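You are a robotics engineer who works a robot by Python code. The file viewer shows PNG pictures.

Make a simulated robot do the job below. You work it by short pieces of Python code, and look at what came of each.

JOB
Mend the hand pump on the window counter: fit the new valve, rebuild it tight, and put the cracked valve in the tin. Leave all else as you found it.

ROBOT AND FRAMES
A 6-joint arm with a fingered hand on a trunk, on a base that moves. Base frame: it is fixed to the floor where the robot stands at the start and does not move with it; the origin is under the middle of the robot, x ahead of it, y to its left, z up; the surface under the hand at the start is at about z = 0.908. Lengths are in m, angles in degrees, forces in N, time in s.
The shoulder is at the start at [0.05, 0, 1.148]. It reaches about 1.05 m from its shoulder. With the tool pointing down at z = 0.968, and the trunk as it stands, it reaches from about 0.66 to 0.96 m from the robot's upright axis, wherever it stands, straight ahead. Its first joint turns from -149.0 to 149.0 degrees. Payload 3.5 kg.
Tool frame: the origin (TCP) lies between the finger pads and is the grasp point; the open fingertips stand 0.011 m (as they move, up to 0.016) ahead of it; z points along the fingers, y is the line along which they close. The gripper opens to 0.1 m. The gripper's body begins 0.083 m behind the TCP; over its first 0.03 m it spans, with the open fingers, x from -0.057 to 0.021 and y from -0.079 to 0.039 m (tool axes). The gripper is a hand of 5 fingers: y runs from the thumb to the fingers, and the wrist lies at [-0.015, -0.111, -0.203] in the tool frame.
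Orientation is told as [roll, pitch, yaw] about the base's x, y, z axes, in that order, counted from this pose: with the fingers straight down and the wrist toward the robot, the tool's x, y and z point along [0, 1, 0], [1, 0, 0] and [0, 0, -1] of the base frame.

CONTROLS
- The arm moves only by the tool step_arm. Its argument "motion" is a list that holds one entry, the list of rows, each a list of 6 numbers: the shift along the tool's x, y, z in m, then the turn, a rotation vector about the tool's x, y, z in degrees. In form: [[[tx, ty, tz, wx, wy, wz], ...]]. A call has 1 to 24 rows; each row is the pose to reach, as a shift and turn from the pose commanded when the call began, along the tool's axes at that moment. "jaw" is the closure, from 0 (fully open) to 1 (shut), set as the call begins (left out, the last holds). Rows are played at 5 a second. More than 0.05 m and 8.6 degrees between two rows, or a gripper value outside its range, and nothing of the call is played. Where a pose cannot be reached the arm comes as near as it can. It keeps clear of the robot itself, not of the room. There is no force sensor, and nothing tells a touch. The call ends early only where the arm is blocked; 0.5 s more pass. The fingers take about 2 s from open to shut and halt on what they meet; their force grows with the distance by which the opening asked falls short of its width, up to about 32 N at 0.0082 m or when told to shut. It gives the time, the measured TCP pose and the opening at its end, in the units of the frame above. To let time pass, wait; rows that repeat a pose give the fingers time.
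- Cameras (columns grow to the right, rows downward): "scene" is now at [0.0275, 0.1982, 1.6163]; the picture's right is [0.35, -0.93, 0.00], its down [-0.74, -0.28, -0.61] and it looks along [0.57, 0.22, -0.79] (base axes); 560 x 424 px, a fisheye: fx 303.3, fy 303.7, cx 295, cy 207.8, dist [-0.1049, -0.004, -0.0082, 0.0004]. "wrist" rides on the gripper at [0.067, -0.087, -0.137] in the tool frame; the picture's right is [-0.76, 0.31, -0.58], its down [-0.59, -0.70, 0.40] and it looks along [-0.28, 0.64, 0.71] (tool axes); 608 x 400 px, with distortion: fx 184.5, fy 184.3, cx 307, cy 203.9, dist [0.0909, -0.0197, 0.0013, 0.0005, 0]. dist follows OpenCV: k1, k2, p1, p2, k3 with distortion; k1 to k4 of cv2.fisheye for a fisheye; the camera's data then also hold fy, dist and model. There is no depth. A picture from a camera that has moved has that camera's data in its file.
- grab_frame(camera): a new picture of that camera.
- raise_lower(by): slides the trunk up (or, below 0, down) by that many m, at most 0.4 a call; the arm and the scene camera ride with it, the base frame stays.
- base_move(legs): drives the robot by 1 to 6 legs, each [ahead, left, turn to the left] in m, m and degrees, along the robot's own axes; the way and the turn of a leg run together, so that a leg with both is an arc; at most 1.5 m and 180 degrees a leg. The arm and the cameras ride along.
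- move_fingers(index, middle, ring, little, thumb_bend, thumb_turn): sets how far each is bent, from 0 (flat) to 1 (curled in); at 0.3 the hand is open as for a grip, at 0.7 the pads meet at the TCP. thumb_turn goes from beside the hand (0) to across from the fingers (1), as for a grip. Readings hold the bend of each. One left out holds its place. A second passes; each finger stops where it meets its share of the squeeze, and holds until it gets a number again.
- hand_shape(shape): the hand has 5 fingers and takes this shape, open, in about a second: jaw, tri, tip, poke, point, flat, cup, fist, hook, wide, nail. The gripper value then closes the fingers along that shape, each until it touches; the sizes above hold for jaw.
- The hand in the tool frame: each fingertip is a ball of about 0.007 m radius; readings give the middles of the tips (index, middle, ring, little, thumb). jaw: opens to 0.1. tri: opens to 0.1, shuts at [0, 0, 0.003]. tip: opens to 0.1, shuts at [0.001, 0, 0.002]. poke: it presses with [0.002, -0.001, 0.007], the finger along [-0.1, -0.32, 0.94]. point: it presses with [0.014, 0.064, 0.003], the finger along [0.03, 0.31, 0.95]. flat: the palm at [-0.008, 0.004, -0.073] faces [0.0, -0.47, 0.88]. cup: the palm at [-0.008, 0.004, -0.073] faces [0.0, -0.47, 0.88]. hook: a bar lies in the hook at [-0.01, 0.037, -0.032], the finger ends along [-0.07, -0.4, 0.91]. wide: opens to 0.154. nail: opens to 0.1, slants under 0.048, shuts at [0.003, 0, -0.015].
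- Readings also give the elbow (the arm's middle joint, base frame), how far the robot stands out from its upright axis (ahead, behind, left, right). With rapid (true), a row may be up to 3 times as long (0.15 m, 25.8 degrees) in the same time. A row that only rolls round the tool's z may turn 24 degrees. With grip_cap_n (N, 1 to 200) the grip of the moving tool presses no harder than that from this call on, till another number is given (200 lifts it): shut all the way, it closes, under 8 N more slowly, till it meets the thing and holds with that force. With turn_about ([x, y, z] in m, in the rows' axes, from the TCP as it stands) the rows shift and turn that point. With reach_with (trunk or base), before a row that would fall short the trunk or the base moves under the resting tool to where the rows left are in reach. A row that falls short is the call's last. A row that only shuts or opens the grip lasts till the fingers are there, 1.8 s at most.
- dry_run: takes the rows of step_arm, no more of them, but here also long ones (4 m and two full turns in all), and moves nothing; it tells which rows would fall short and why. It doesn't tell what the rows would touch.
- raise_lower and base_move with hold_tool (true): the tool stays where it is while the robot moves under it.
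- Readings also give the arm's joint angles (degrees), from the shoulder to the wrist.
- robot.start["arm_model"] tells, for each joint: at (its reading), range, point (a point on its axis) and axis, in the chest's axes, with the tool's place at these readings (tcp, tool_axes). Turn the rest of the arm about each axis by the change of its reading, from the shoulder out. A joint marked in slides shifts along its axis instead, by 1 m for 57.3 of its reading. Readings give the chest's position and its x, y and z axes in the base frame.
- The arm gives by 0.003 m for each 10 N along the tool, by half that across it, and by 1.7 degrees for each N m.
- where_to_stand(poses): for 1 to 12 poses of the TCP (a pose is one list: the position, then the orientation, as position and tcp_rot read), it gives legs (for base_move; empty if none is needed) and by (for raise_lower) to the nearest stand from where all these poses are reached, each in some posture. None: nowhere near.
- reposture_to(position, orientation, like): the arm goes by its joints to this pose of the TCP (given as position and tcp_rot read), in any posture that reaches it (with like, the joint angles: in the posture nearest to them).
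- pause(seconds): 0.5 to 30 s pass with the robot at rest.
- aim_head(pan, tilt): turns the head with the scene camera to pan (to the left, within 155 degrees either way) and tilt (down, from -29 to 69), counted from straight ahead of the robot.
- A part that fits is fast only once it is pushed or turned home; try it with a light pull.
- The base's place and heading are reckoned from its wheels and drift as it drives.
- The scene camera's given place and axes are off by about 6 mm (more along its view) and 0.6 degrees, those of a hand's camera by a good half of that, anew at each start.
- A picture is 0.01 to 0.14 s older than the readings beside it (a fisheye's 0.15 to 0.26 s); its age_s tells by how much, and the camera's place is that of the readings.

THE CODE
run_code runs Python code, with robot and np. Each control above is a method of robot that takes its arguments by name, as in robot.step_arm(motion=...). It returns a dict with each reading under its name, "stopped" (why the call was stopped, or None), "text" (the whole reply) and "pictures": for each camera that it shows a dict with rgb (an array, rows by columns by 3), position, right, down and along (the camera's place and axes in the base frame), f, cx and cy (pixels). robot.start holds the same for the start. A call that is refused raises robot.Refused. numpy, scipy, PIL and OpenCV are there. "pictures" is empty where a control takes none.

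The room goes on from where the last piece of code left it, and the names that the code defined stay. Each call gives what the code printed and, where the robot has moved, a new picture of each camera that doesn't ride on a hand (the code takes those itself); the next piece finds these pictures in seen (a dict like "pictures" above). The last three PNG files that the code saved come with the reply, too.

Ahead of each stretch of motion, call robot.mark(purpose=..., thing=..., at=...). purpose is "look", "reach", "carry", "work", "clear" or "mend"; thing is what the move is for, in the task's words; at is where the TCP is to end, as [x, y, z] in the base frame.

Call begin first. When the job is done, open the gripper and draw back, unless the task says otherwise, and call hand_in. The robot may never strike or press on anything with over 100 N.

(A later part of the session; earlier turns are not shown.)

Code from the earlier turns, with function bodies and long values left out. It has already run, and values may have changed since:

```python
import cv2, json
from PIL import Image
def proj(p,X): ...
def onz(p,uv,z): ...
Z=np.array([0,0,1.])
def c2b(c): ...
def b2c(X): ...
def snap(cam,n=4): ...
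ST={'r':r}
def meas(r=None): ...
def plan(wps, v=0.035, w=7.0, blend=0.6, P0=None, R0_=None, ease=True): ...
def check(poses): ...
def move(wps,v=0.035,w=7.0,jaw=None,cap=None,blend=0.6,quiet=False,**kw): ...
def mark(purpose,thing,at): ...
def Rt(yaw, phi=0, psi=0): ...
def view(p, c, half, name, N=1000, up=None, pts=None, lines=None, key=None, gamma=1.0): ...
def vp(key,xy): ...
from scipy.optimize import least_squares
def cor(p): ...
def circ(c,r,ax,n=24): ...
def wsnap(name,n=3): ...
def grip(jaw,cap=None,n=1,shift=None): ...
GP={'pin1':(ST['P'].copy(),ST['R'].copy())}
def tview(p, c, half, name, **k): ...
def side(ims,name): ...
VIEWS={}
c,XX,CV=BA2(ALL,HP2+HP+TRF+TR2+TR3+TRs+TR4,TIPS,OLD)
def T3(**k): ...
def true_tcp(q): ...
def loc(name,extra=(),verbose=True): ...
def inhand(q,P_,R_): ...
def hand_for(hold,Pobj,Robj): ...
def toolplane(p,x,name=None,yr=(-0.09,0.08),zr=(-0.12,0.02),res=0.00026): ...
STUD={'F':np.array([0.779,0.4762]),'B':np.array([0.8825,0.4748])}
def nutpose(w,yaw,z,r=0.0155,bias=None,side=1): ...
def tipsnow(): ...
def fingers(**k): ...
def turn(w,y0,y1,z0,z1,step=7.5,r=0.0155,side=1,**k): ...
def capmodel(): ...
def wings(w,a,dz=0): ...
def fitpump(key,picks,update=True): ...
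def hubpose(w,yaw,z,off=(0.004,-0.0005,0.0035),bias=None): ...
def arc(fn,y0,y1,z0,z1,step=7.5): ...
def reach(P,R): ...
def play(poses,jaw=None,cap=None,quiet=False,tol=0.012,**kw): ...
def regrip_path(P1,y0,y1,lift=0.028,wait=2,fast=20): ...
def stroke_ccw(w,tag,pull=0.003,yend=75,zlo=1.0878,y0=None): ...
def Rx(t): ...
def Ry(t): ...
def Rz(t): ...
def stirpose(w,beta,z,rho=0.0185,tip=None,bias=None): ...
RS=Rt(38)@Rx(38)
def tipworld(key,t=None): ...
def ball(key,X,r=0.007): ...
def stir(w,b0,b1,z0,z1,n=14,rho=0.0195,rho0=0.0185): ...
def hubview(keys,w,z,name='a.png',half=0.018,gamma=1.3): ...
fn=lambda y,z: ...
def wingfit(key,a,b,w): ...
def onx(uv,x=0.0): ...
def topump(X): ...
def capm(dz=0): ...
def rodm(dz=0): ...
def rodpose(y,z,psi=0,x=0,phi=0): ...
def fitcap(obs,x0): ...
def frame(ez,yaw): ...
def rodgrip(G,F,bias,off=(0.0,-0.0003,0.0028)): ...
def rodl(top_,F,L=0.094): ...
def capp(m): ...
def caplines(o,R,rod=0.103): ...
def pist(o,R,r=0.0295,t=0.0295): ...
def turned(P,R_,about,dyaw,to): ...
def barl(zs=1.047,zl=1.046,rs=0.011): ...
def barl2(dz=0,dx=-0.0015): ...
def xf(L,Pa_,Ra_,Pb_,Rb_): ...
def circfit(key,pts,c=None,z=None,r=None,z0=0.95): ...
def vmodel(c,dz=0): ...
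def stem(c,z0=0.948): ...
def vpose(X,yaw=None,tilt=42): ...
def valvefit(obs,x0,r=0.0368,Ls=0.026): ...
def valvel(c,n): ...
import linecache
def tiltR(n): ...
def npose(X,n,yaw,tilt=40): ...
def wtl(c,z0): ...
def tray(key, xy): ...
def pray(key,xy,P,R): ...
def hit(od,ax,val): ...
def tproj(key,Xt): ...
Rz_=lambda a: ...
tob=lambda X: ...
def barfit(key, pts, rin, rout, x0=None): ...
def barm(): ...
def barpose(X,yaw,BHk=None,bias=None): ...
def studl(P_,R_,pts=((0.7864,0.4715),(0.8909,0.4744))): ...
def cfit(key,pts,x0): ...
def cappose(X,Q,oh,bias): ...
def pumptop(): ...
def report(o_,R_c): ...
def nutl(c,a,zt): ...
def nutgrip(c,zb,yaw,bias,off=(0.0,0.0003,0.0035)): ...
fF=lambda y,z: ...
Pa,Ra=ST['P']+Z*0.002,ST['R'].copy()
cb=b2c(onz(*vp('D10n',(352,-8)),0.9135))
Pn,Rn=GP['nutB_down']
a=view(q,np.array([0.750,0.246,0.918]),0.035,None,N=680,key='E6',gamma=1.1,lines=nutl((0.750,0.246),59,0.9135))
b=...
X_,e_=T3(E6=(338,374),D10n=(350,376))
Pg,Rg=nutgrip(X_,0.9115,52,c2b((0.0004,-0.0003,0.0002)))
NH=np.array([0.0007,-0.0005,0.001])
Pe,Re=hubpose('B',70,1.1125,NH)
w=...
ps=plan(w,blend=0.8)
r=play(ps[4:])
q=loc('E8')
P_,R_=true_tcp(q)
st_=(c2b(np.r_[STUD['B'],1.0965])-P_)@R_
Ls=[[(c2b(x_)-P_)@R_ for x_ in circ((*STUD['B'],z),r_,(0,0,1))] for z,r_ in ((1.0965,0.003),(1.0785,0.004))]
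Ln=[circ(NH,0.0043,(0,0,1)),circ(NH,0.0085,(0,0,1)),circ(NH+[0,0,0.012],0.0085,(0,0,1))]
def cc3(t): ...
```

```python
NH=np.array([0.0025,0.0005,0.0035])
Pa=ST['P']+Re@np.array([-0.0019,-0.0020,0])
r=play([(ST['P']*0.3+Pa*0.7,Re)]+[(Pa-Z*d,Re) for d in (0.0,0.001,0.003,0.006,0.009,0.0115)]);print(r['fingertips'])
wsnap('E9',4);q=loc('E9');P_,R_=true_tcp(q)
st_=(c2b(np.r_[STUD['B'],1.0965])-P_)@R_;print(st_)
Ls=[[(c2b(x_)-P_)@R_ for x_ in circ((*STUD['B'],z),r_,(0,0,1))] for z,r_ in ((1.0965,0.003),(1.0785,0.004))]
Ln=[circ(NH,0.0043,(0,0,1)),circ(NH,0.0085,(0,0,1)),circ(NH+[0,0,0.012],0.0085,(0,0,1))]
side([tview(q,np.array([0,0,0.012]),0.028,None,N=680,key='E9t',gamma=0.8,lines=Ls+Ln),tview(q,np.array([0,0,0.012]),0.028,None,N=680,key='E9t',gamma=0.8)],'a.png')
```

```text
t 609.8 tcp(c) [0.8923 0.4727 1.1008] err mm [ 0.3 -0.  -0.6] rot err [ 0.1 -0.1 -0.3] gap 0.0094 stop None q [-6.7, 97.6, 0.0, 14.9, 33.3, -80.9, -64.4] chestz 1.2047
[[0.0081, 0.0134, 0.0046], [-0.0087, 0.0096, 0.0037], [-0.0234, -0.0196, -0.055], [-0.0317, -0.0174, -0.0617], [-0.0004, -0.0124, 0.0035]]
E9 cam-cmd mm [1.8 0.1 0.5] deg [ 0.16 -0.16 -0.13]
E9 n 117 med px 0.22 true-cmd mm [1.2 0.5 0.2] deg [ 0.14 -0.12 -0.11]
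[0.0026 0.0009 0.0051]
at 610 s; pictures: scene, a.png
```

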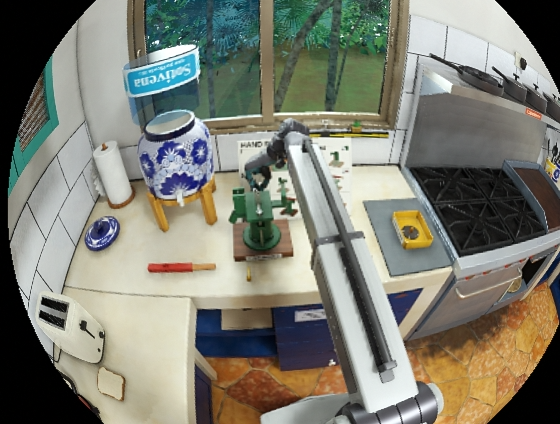

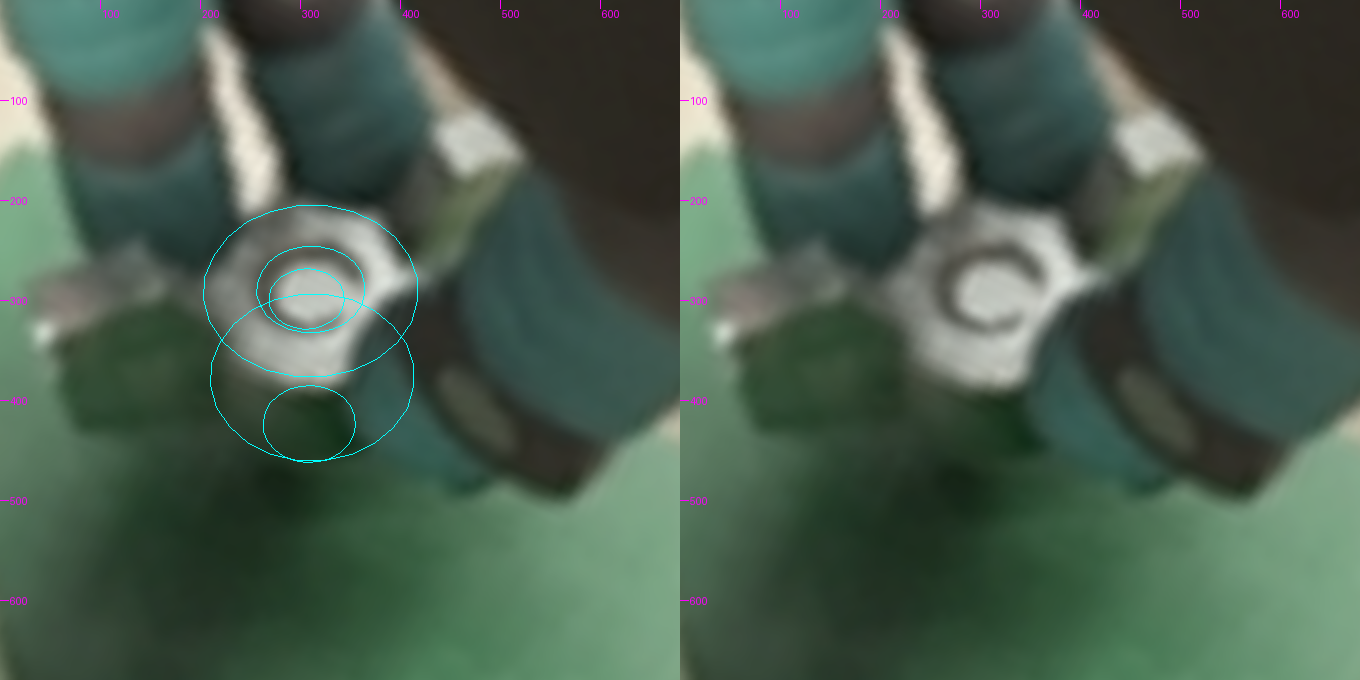

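```python
BN=c2b((0.0012,0.0004,0.0003))
fB=lambda y,z: hubpose('B',y,z,NH)
mark('work','start the back wing nut on its thread',fB(27,1.0945)[0])
ps=[fB(70,1.0965),fB(70,1.095)]+arc(fB,70,27,1.0945,1.0943,step=7)
r=play(ps);print(r['fingertips'])
wsnap('E10',2);loc('E10')
Pa,Ra=ST['P']+Z*0.002,ST['R'].copy()
TIP=np.array([0.010,0.085,-0.018]);BS=c2b((0.0016,-0.0003,-0.0001))
Ph,_=stirpose('B',120,1.135,bias=BS)
mark('reach','back wing nut, to spin it with one finger',Ph)
Pm=Pa+Z*0.034
ps=[(Pa,Ra)]*2+plan([(Pm,Rt(29),0.016),(Pm+Z*0.03+c2b((-0.02,-0.02,0)),Rt(34)@Rx(14))],v=0.03,w=7)
play(ps,jaw=0.70,cap=200,quiet=True)
fingers(index=0.08,middle=1.0,thumb_bend=0.45)
r=move([(Ph,RS)],v=0.012,w=4.5);print(r['bend'])
snap('wrist',1);wsnap('E11');q=loc('E11');t=tipsnow()[0];print(t,tipworld('E11',t))
a=view(q,np.r_[STUD['B'],1.10],0.045,None,N=680,key='E11',lines=[ball('E11',tipworld('E11',t))]+nutl(STUD['B'],30,1.0965))
b=view(CV['E10'],np.r_[STUD['B'],1.10],0.035,None,N=680,key='E10',lines=nutl(STUD['B'],30,1.0965));side([a,b],'a.png')
```

```text
t 612.4 tcp(c) [0.8904 0.471  1.0979] err mm [-0.2 -1.2  0.4] rot err [-0.1  0.   0. ] gap 0.012 stop None q [-11.1, 98.1, 0.0, 11.3, 11.2, -62.7, -18.7] chestz 1.2047
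[[0.0093, 0.0143, 0.0032], [-0.0099, 0.0094, 0.0029], [-0.0234, -0.0196, -0.055], [-0.0317, -0.0174, -0.0617], [-0.0011, -0.0115, 0.0016]]
E10 cam-cmd mm [1.5 1.1 2.3] deg [ 0.03 -0.06  0.13]
E10 n 123 med px 0.14 true-cmd mm [ 1.3 -0.7  1.1] deg [ 0.02 -0.08  0.2 ]
t 615.7 gap 0.0915 tips [[0.009, 0.0666, -0.0052], [-0.0092, -0.0208, -0.0272], [-0.0235, -0.0173, -0.0407], [-0.0327, -0.0166, -0.0493], [-0.0028, -0.0388, 0.0041]] bend [0.23, 0.91, 0.94, 0.96, 0.41, 1.0] None
t 617.5 tcp(c) [0.8178 0.411  1.1735] err mm [-0.3  0.9  0.3] rot err [-0.1 -0.2 -0.1] gap 0.1101 stop None q [-11.3, 105.1, 0.0, 15.8, -0.5, -105.8, -27.6] chestz 1.2047
[0.08, 1.0, 0.93, 0.96, 0.41, 1.0]
E11 cam-cmd mm [1.9 0.3 0.4] deg [ 0.06 -0.09  0.04]
E11 n 136 med px 0.17 true-cmd mm [ 1.5 -0.   0. ] deg [ 0.06 -0.1   0.02]
[ 0.0096  0.0844 -0.0174] [0.8746 0.4653 1.1352]
at 618 s; pictures: scene, a.png
```

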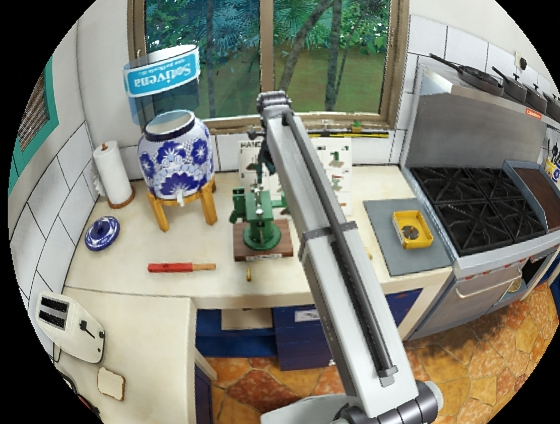

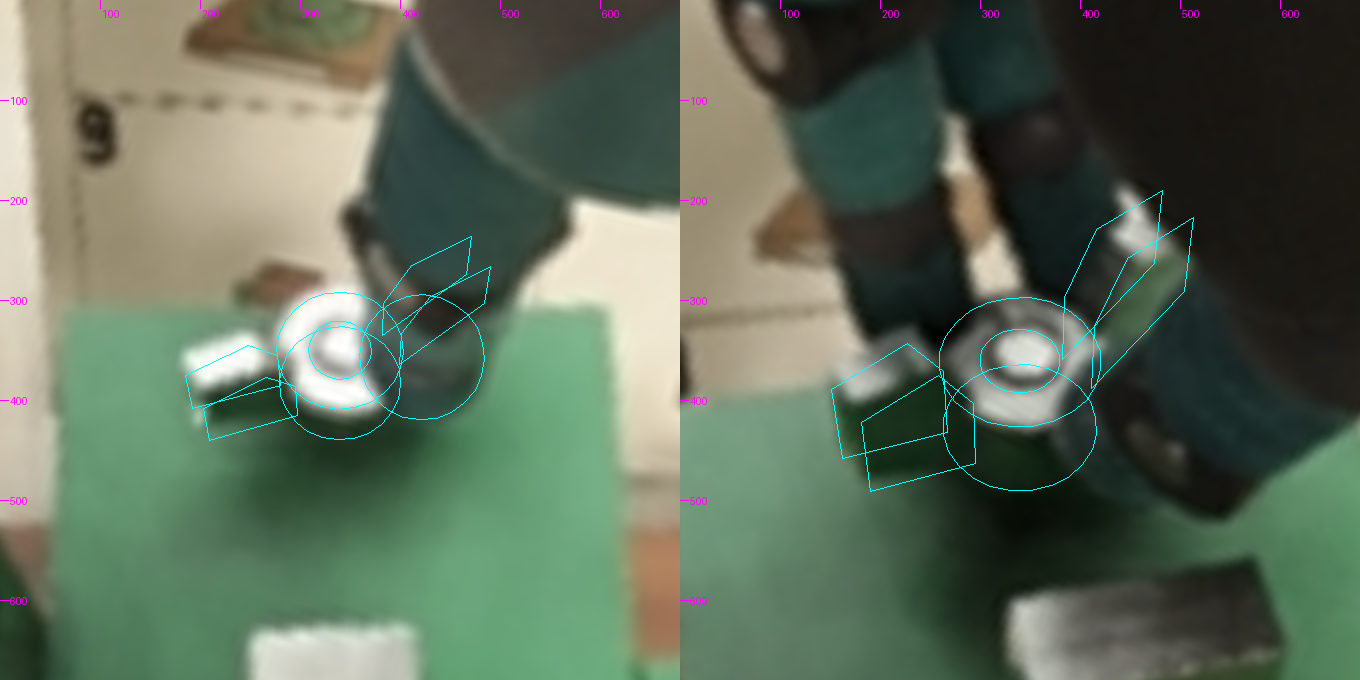

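```python
TIP=t.copy();BS=c2b((0.0015,-0.0002,0.0))
P1,_=stirpose('B',112,1.1008,bias=BS)
ps=plan([(P1,RS)],v=0.012)
mark('work','spin the back wing nut down with one finger',P1)
r=play(ps+stir('B',112,-200,1.1008,1.1001,n=14,rho=0.020));print(r['fingertips'][0],r['bend'])
snap('wrist',1);wsnap('E12');q=loc('E12');t=tipsnow()[0];X=tipworld('E12',t);print(t-TIP,X,X[:2]-STUD['B'])
def hv(keys,w,name='a.png',half=0.028,N=660):
    side([view(CV[k],np.r_[STUD[w],1.098],half,None,N=N,key=k,gamma=1.3,pts=[np.r_[STUD[w],1.0965]]) for k in keys],name)
hv(['E11','E12'],'B')
```

```text
t 621.8 tcp(c) [0.8288 0.4035 1.1396] err mm [0.5 0.8 1.2] rot err [-0.2 -0.3 -0.6] gap 0.1129 stop None q [-10.7, 102.4, 0.0, 15.9, -0.6, -103.0, -27.8] chestz 1.2046
[0.0094, 0.0865, -0.0197] [0.05, 1.0, 0.93, 0.96, 0.44, 1.0]
E12 cam-cmd mm [1.7 0.3 1.9] deg [-0.18 -0.22 -0.46]
E12 n 158 med px 0.2 true-cmd mm [ 1.4 -0.5  0.6] deg [-0.2  -0.2  -0.47]
[ 0.0042  0.0029 -0.0034] [0.8862 0.4627 1.1016] [-0.0049 -0.0123]
at 622 s; pictures: scene, a.png
```

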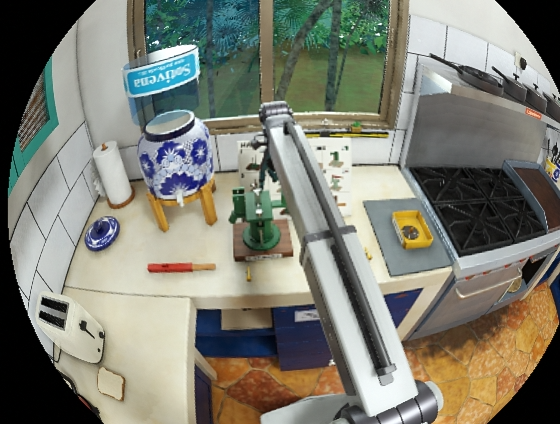

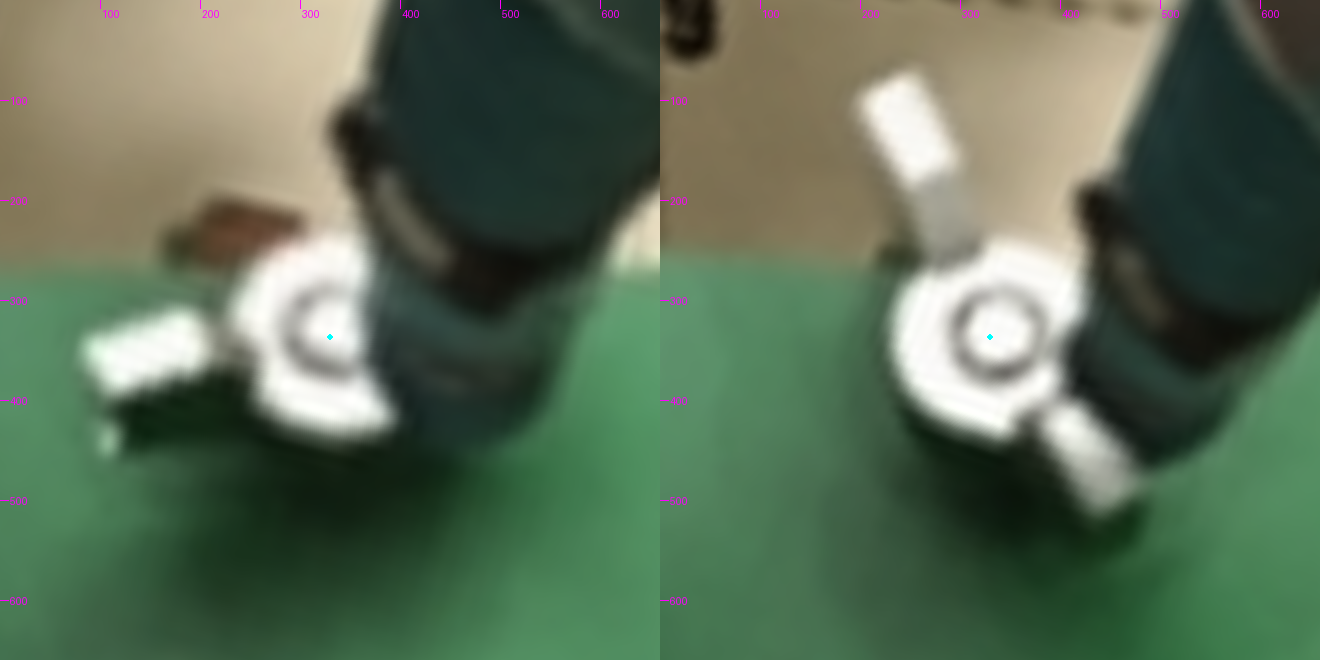

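```python
wingfit('E12',(250,126),(430,457),'B')
for z in (1.104,1.105,1.106,1.107): print(z,b2c(onz(*vp('E12',(250,126)),z))[:2]/2+b2c(onz(*vp('E12',(430,457)),z))[:2]/2-b2c(onz(*vp('E12',(338,333)),1.0965))[:2])
print([tipsnow()[0].tolist() for i in range(3)])
TIP=tipsnow()[0]*0.7+TIP*0.3
r=play(stir('B',160,-200,1.1001,1.0991,n=14,rho=0.020));print(r['fingertips'][0],r['bend'])
snap('wrist',1);wsnap('E13');q=loc('E13');t=tipsnow()[0];X=tipworld('E13',t);print(t,t-TIP,X,X[:2]-STUD['B'])
hv(['E12','E13'],'B')
```

```text
E12 err 0.0006 wing top z 1.1068 angle 123.0 r 0.0166
1.104 [0.0009 0.0002]
1.105 [0.0004 0.0001]
1.106 [-0.      0.0001]
1.107 [-0.0005  0.    ]
[[0.0138, 0.0873, -0.0208], [0.0138, 0.0873, -0.0208], [0.0138, 0.0873, -0.0208]]
t 625.7 tcp(c) [0.8269 0.3981 1.1372] err mm [-0.8 -0.4  0.5] rot err [-0.  -0.3 -0.1] gap 0.1071 stop None q [-10.3, 102.3, 0.0, 15.7, -0.5, -103.0, -28.5] chestz 1.2047
[0.01, 0.0814, -0.0154] [0.1, 1.0, 0.93, 0.96, 0.43, 1.0]
E13 cam-cmd mm [1.1 0.2 0.5] deg [ 0.14 -0.22 -0.05]
E13 n 164 med px 0.21 true-cmd mm [ 0.2 -0.4  0.3] deg [ 0.03 -0.23 -0.02]
[ 0.0102  0.0811 -0.0155] [-0.0023 -0.0053  0.0043] [0.8797 0.4513 1.0996] [-0.0114 -0.0237]
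at 626 s; pictures: scene, a.png
```

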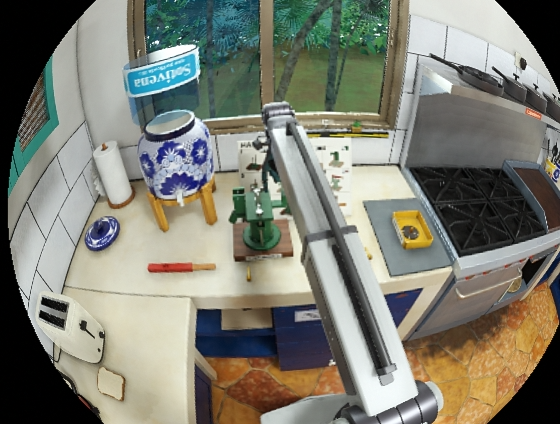

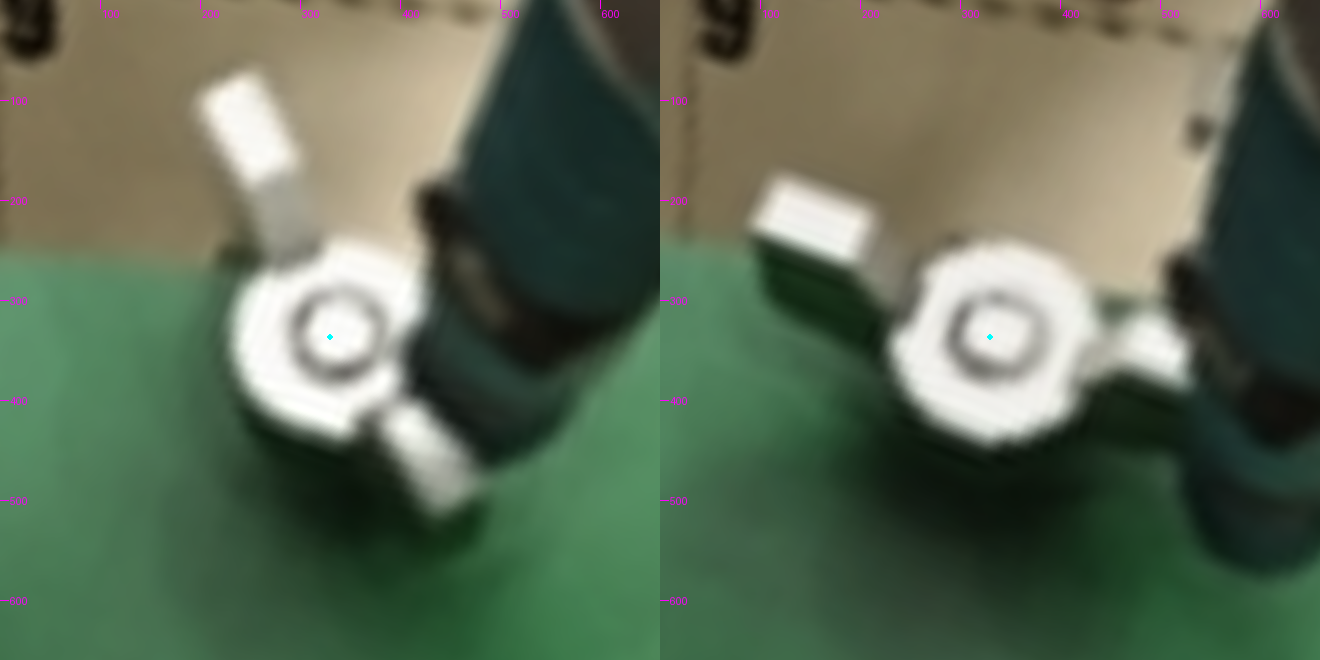

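```python
STUD['B']=STUD['B']+np.array([0.0003,-0.0005])
def nuth(key,w,wing,stud=None):
    # height of the wing top from one wing's top-face centre (radius 16.6 mm)
    A=vp(key,wing);c=STUD[w] if stud is None else b2c(onz(*vp(key,stud),1.0965))[:2]
    zs=np.arange(1.095,1.112,0.0001);e=[abs(np.linalg.norm(b2c(onz(*A,z))[:2]-c)-0.0166) for z in zs];z=zs[int(np.argmin(e))];d=b2c(onz(*A,z))[:2]-c
    print(key,'wing top %.4f angle %.0f'%(z,np.degrees(np.arctan2(-d[0],d[1]))%180))
TIP=np.array([0.0100,0.0838,-0.0172])
ps=[stirpose('B',135,1.0995,0.021,bias=BS),stirpose('B',105,1.0995,0.0198,bias=BS)]+stir('B',100,-200-360,1.0995,1.0978,n=14,rho=0.0198,rho0=0.0195)[1:]
r=play(ps);print(r['fingertips'][0],r['bend'])
snap('wrist',1);wsnap('E14');q=loc('E14');t=tipsnow()[0];X=tipworld('E14',t);print(t,t-TIP,X,X[:2]-STUD['B'])
hv(['E13','E14'],'B')
```

```text
t 632.2 tcp(c) [0.8294 0.3992 1.1362] err mm [ 0.4 -2.1  0.4] rot err [-0.1 -0.3 -0.4] gap 0.1038 stop None q [-10.5, 102.1, 0.0, 15.8, -0.6, -102.8, -28.1] chestz 1.2047
[0.0084, 0.0785, -0.0128] [0.13, 1.0, 0.93, 0.96, 0.43, 1.0]
E14 cam-cmd mm [2.1 0.7 0. ] deg [ 0.06 -0.3  -0.19]
E14 n 162 med px 0.21 true-cmd mm [ 0.7 -1.1 -0.1] deg [-0.02 -0.26 -0.25]
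[ 0.0096  0.0785 -0.0133] [-0.0004 -0.0053  0.0039] [0.8794 0.4507 1.0981] [-0.012  -0.0238]
at 632 s; pictures: scene, a.png
```

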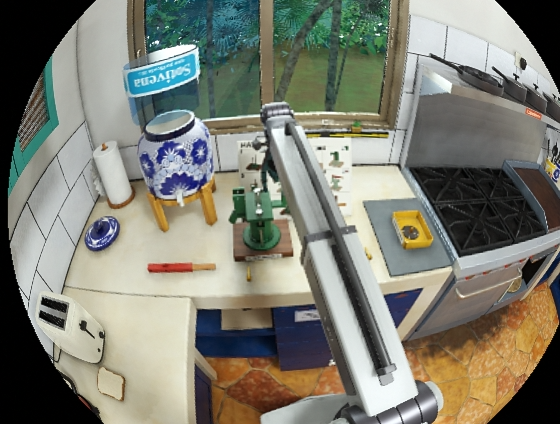

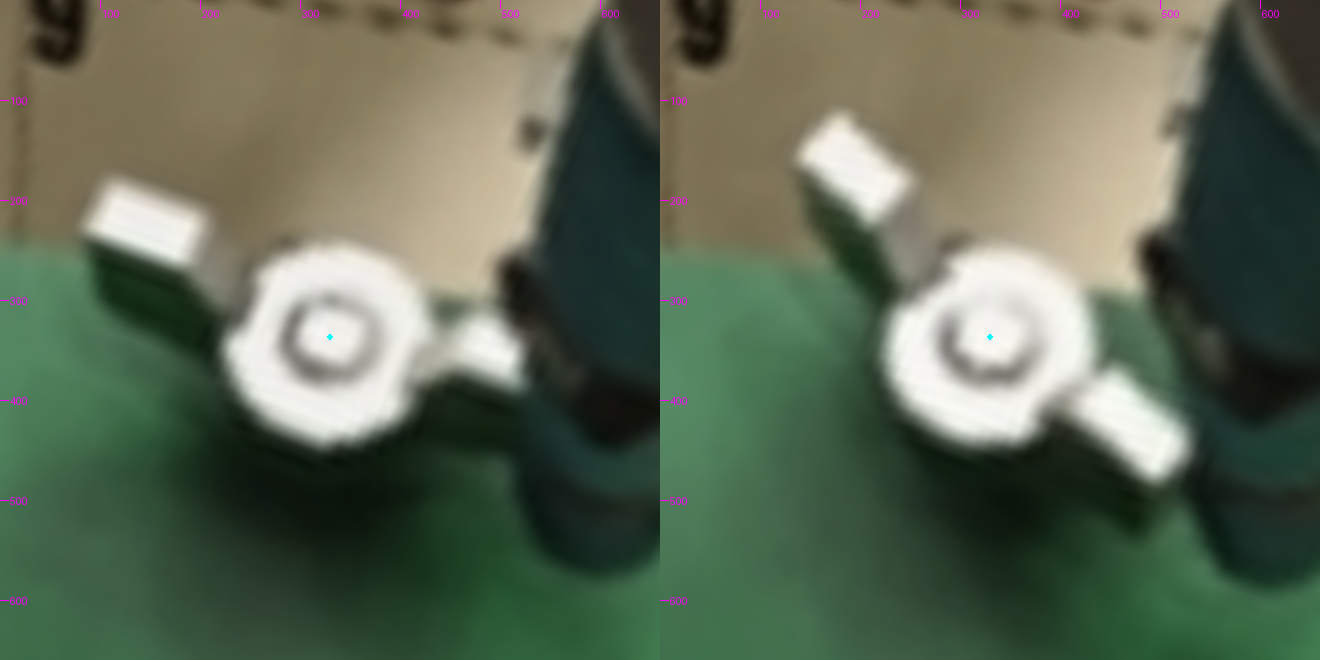

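```python
wingfit('E14',(195,167),(468,424),'B')
nuth('E14','B',(195,167),(331,335));nuth('E13','B',(146,221),(331,336))
ims=[view(CV[k],np.r_[STUD['B'],1.0965],0.014,None,N=340,key='tmp',gamma=2.2,pts=[np.r_[STUD['B'],1.0965]]) for k in ('E11','E12','E13','E14','S17','S18','S19','S23','S24','S26','S27','S28')]
im=Image.new('RGB',(1360,1020))
for i,x_ in enumerate(ims): im.paste(x_,(340*(i%4),340*(i//4)))
im.save('a.png')
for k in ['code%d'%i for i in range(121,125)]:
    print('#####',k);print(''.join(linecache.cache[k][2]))
for k in ('S4','S5','S6','S7','S16','S17','S18','S19','S20','S21','S22','S25','S26','S27','S28'): print(k,VIEWS[k]['tips'][0])
```

```text
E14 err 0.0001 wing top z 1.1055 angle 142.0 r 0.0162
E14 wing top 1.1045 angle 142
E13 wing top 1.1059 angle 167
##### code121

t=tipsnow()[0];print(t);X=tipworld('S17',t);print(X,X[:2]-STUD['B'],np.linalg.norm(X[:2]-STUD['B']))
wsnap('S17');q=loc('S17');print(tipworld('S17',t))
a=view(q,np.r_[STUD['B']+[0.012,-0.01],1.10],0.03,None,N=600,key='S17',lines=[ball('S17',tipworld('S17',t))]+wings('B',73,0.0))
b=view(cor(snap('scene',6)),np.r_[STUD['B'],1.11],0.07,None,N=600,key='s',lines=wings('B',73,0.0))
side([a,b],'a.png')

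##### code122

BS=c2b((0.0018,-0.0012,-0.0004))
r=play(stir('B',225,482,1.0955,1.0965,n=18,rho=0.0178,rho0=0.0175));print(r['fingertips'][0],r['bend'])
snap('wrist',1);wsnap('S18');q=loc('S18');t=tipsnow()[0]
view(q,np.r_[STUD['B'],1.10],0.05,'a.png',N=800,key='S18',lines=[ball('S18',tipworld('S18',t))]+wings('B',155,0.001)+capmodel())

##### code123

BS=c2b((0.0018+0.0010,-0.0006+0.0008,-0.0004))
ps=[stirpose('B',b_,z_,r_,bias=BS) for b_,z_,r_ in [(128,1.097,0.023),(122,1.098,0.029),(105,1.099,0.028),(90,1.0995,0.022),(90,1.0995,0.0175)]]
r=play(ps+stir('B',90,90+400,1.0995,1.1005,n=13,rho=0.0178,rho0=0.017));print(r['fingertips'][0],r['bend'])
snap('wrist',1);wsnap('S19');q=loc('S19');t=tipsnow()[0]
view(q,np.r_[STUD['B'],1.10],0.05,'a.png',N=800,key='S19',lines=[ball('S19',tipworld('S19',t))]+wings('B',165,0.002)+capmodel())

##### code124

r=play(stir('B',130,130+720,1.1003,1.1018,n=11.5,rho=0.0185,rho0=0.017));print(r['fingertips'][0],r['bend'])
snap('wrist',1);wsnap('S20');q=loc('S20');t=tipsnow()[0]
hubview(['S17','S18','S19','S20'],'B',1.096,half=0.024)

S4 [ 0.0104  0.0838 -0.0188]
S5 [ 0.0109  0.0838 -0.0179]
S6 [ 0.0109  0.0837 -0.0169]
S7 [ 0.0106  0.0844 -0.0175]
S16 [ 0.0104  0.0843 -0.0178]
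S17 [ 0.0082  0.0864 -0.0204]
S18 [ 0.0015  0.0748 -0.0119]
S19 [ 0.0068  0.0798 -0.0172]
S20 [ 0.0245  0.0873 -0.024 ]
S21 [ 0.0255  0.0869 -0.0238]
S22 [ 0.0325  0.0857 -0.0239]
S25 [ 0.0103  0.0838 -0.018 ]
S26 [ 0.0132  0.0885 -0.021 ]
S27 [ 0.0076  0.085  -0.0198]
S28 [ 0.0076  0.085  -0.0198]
at 632 s; pictures: a.png
```

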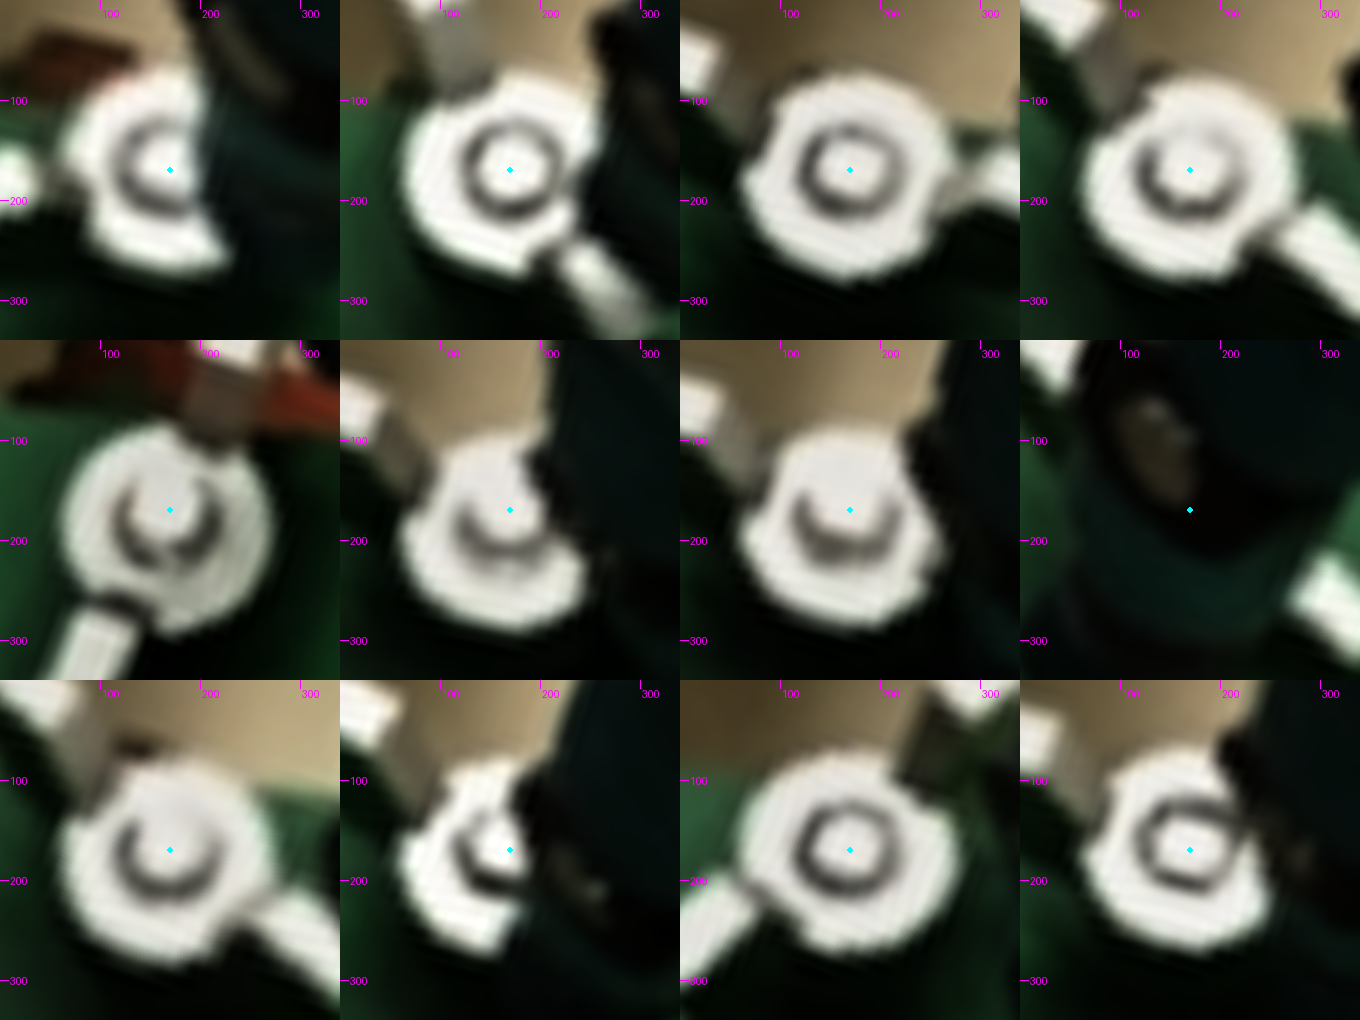

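```python
def tipest():
    return (tipsnow()[0]+np.array(ST['r']['fingertips'][0]))/2
z=1.0990
for k in ('E15','E16'):
    TIP=tipest()+np.array([0,-0.0005,0.0004]) if k=='E15' else tipest()*0.5+TIP*0.5+np.array([0,-0.0005,0.0004])
    b0=172 if k=='E15' else 160
    ps=([stirpose('B',175,z,0.021,bias=BS)] if k=='E15' else [])+stir('B',b0,-200,z,z-0.0011,n=14,rho=0.0188,rho0=0.0185);z-=0.0011
    r=play(ps,quiet=True)
    snap('wrist',1);wsnap(k);q=loc(k);t=tipsnow()[0];X=tipworld(k,t);print(r['fingertips'][0],t,t-TIP,X,X[:2]-STUD['B'],r['bend'][0])
    if np.linalg.norm(t-TIP)>0.0065: break
hv([k for k in ('E15','E16') if k in CV],'B')
```

```text
E15 cam-cmd mm [2.8 0.5 1.9] deg [-0.03 -0.41 -0.35]
E15 n 149 med px 0.21 true-cmd mm [ 2.4 -0.8  0.2] deg [-0.01 -0.42 -0.44]
[0.0119, 0.0816, -0.0152] [ 0.0143  0.0787 -0.0146] [ 0.0053  0.0007 -0.002 ] [0.8848 0.4614 1.0995] [-0.0066 -0.0131] 0.11
E16 cam-cmd mm [3.3 0.2 1.3] deg [ 0.12 -0.4  -0.39]
E16 n 154 med px 0.2 true-cmd mm [ 3.1 -1.2  0.5] deg [ 0.07 -0.42 -0.38]
[0.0121, 0.0823, -0.0158] [ 0.0122  0.082  -0.0163] [ 0.0011  0.0034 -0.0029] [0.8902 0.4595 1.098 ] [-0.0012 -0.015 ] 0.09
at 640 s; pictures: scene, a.png
```

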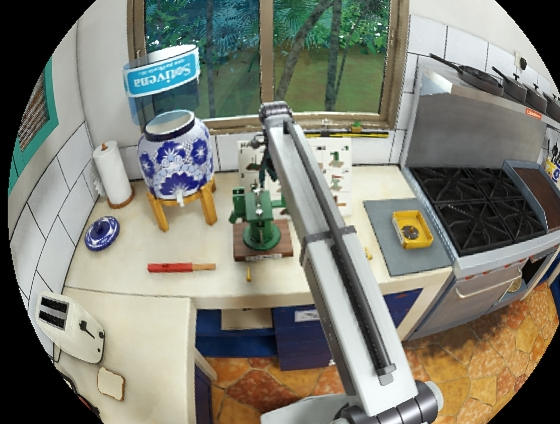

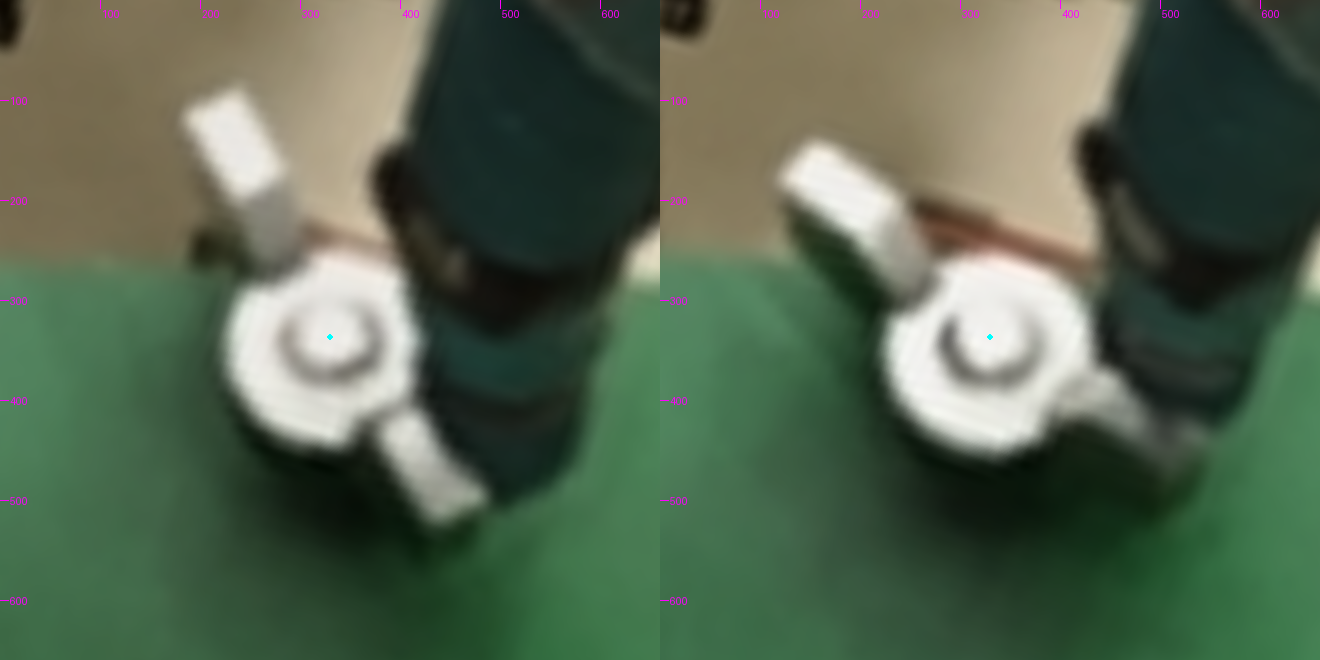

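```python
wingfit('E15',(234,142),(425,464),'B');wingfit('E16',(178,189),(483,430),'B');nuth('E16','B',(178,189),(331,334))
def hubc(key,w,rim=None):
    # hub top height from the brightest ring: fit of the hub's near edge
    p=CV[key];zs=np.arange(1.088,1.099,0.00025);sc=[]
    g=p['rgb'].astype(np.float32).mean(2)
    for z in zs:
        v_=[]
        for r_ in (0.0078,0.0100):
            X_=np.array([c2b(np.r_[STUD[w]+r_*np.array([np.cos(a),np.sin(a)]),z]) for a in np.radians(np.arange(130,200,5))]);uv=proj(p,X_).astype(np.float32)
            v_.append(cv2.remap(g,uv[:,0][None],uv[:,1][None],cv2.INTER_CUBIC).mean())
        sc.append(v_[0]-v_[1])
    return zs[int(np.argmax(sc))]
for k in ('E11','E12','E13','E14','E15','E16','S17','S18','S19','S24','S26','S27','S28'): print(k,round(hubc(k,'B'),4),end='; ')
ims=[view(CV[k],np.r_[STUD['B'],1.0965],0.014,None,N=340,key='tmp',gamma=2.2,pts=[np.r_[STUD['B'],1.0965]]) for k in ('E12','E14','E15','E16','S17','S18','S19','S24')]
im=Image.new('RGB',(1360,680))
for i,x_ in enumerate(ims): im.paste(x_,(340*(i%4),340*(i//4)))
im.save('a.png')
```

```text
E15 err 0.0002 wing top z 1.1048 angle 122.7 r 0.0164
E16 err 0.0002 wing top z 1.1030 angle 145.6 r 0.0167
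E16 wing top 1.1034 angle 147
E11 1.0965; E12 1.096; E13 1.0948; E14 1.0943; E15 1.0938; E16 1.0925; S17 1.0988; S18 1.092; S19 1.0928; S24 1.0935; S26 1.0945; S27 1.096; S28 1.0965;
at 640 s; pictures: a.png
```

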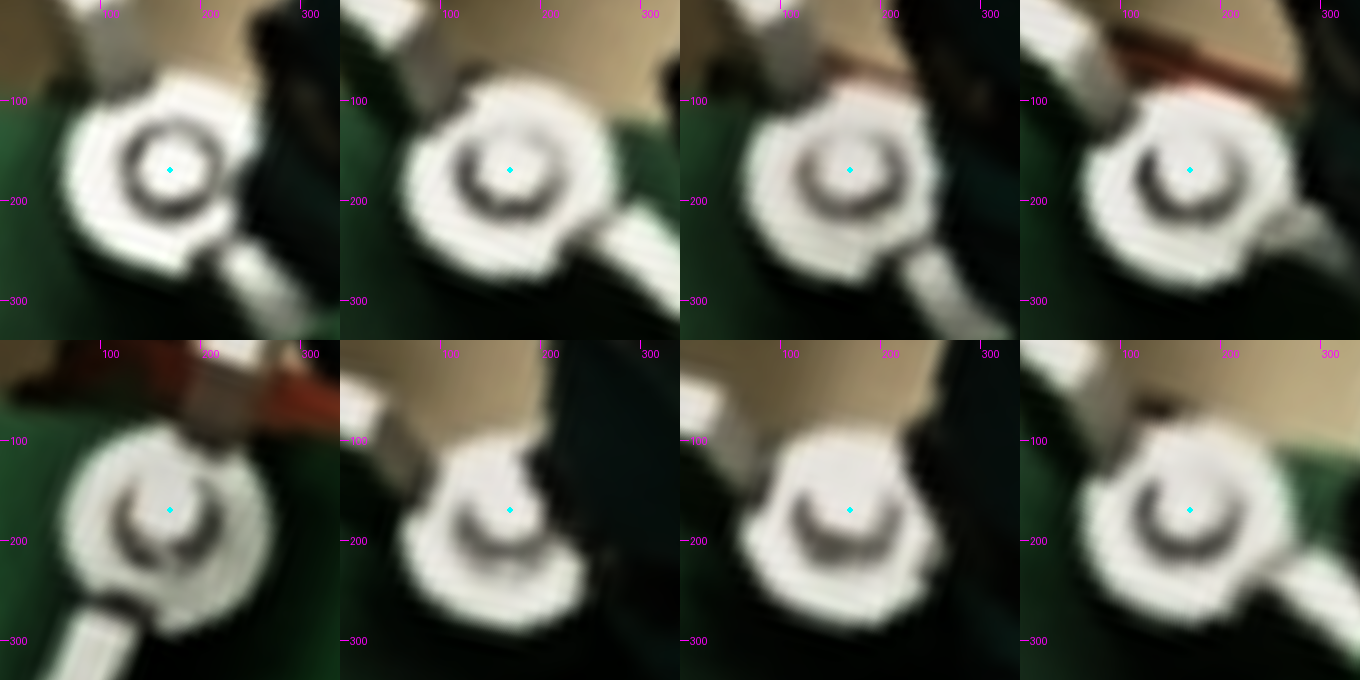

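```python
TIP=np.array([0.0105,0.0800,-0.0144])
def spin(w,b,z,nhalf,tag,step=180,lim=0.0062):
    global TIP
    for i in range(nhalf):
        ps=stir(w,b,b-step,z,z-0.0005*step/180,n=14,rho=0.0188,rho0=0.0186);b-=step;z-=0.0005*step/180
        r=play(ps,quiet=True);t=tipest()
        X=b2c(ST['P']+BS+ST['R']@t);d=X[:2]-STUD[w];bt=np.degrees(np.arctan2(-d[0],d[1]));lag=(bt-b+180)%360-180
        print('beta %d lag %.0f rho %.1f z %.4f'%(b%360,lag,np.linalg.norm(d)*1000,X[2]),'defl',np.round((t-TIP)*1000,1))
        if lag>24 or np.linalg.norm(d)>0.025: break
        TIP=TIP*0.75+t*0.25
    snap('wrist',1);wsnap(tag);loc(tag);print('hub',hubc(tag,w));return b%360,z
b_,z_=spin('B',160,1.0968,2,'E17')
hv(['E16','E17'],'B')
```

```text
beta 340 lag 21 rho 18.1 z 1.0959 defl [ 4.6 -3.6  3.4]
beta 160 lag 8 rho 15.3 z 1.0957 defl [ 0.   3.2 -2.4]
E17 cam-cmd mm [4.4 1.  0.7] deg [ 0.19 -0.53 -0.35]
E17 n 155 med px 0.2 true-cmd mm [ 3.1 -0.1  0.2] deg [ 0.13 -0.52 -0.37]
hub 1.0915000000000012
at 644 s; pictures: scene, a.png
```

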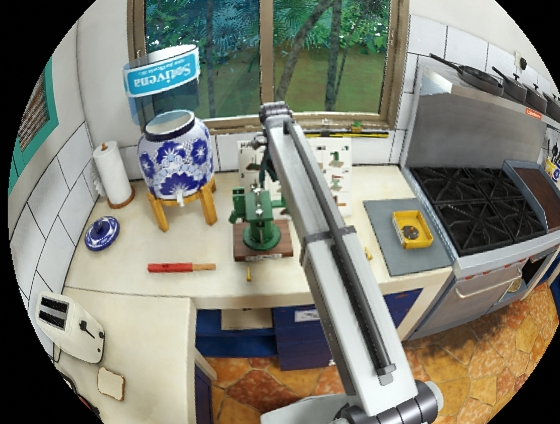

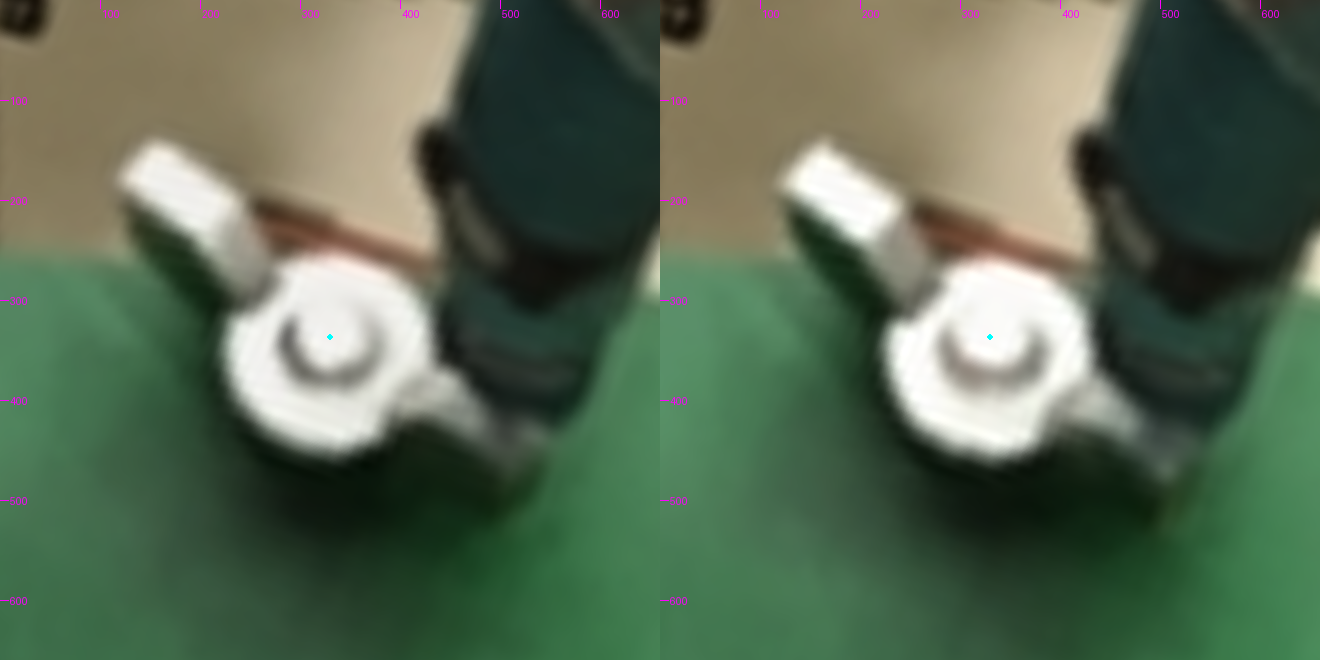

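```python
def spin(w,b,z,nhalf,tag,step=180,lim=30):
    global TIP
    for i in range(nhalf):
        ps=stir(w,b,b-step,z,z-0.0005*step/180,n=14,rho=0.0188,rho0=0.0186);b-=step;z-=0.0005*step/180
        r=play(ps,quiet=True);t=tipest()
        X=b2c(ST['P']+BS+ST['R']@t);d=X[:2]-STUD[w];bt=np.degrees(np.arctan2(-d[0],d[1]));lag=(bt-b+180)%360-180
        print('beta %d lag %.0f rho %.1f z %.4f'%(b%360,lag,np.linalg.norm(d)*1000,X[2]),'defl',np.round((t-TIP)*1000,1),'arm',np.round(b2c(meas()[0]-ST['P'])*1000,1))
        if lag>lim or np.linalg.norm(d)>0.025: break
        TIP=TIP*0.85+t*0.15
    snap('wrist',1);wsnap(tag);loc(tag);print('hub',hubc(tag,w));return b%360,z
b_,z_=spin('B',160,z_,3,'E18',step=120)
hv(['E17','E18'],'B')
```

```text
beta 40 lag 14 rho 21.1 z 1.0958 defl [ 1.6 -4.4  3. ] arm [ 0.8 -0.   0.9]
beta 280 lag 16 rho 17.3 z 1.0955 defl [ 5.   0.1 -0.6] arm [1.1 3.3 0.3]
beta 160 lag 11 rho 16.2 z 1.0949 defl [-1.1  3.  -2.5] arm [1.8 0.4 0.2]
E18 cam-cmd mm [3.2 0.3 1.1] deg [ 0.22 -0.45 -0.37]
E18 n 158 med px 0.19 true-cmd mm [ 2.6 -1.   0.6] deg [ 0.16 -0.48 -0.32]
hub 1.090500000000001
at 649 s; pictures: scene, a.png
```

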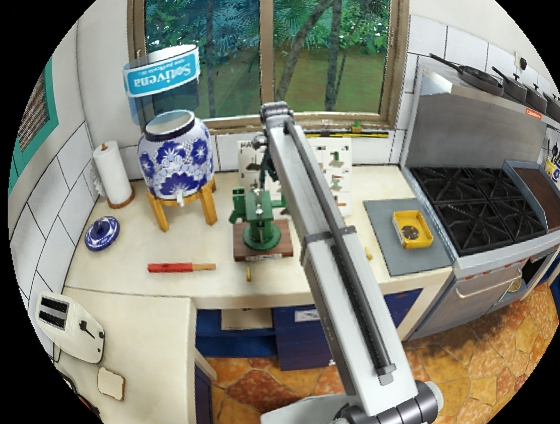

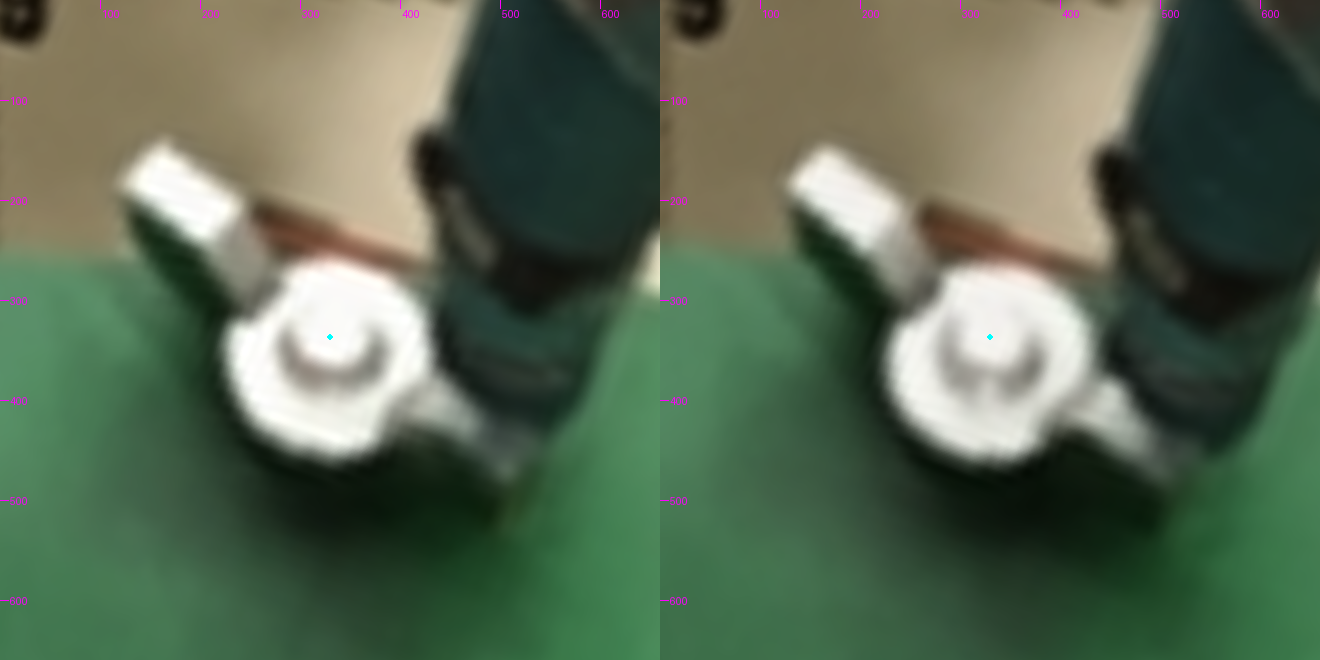

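```python
b_,z_=spin('B',160,z_,4,'E19',step=90,lim=28)
hv(['E18','E19'],'B')
```

```text
beta 70 lag 9 rho 20.0 z 1.0946 defl [-0.7 -2.6  2.1] arm [ 2.1 -0.9  0.2]
beta 340 lag 14 rho 16.8 z 1.0937 defl [ 2.3 -3.   3.1] arm [-0.3  0.8 -0.6]
beta 250 lag 20 rho 17.1 z 1.0951 defl [ 5.2  2.2 -3. ] arm [-0.1  2.8 -1.4]
beta 160 lag 48 rho 10.7 z 1.0948 defl [-0.7 10.4 -9.3] arm [ 4.9  2.  -0.7]
E19 cam-cmd mm [5.7 4.  0.2] deg [ 0.39 -0.75 -0.39]
E19 n 148 med px 0.21 true-cmd mm [ 5.3  1.6 -0.1] deg [ 0.36 -0.77 -0.38]
hub 1.0887500000000003
at 654 s; pictures: scene, a.png
```

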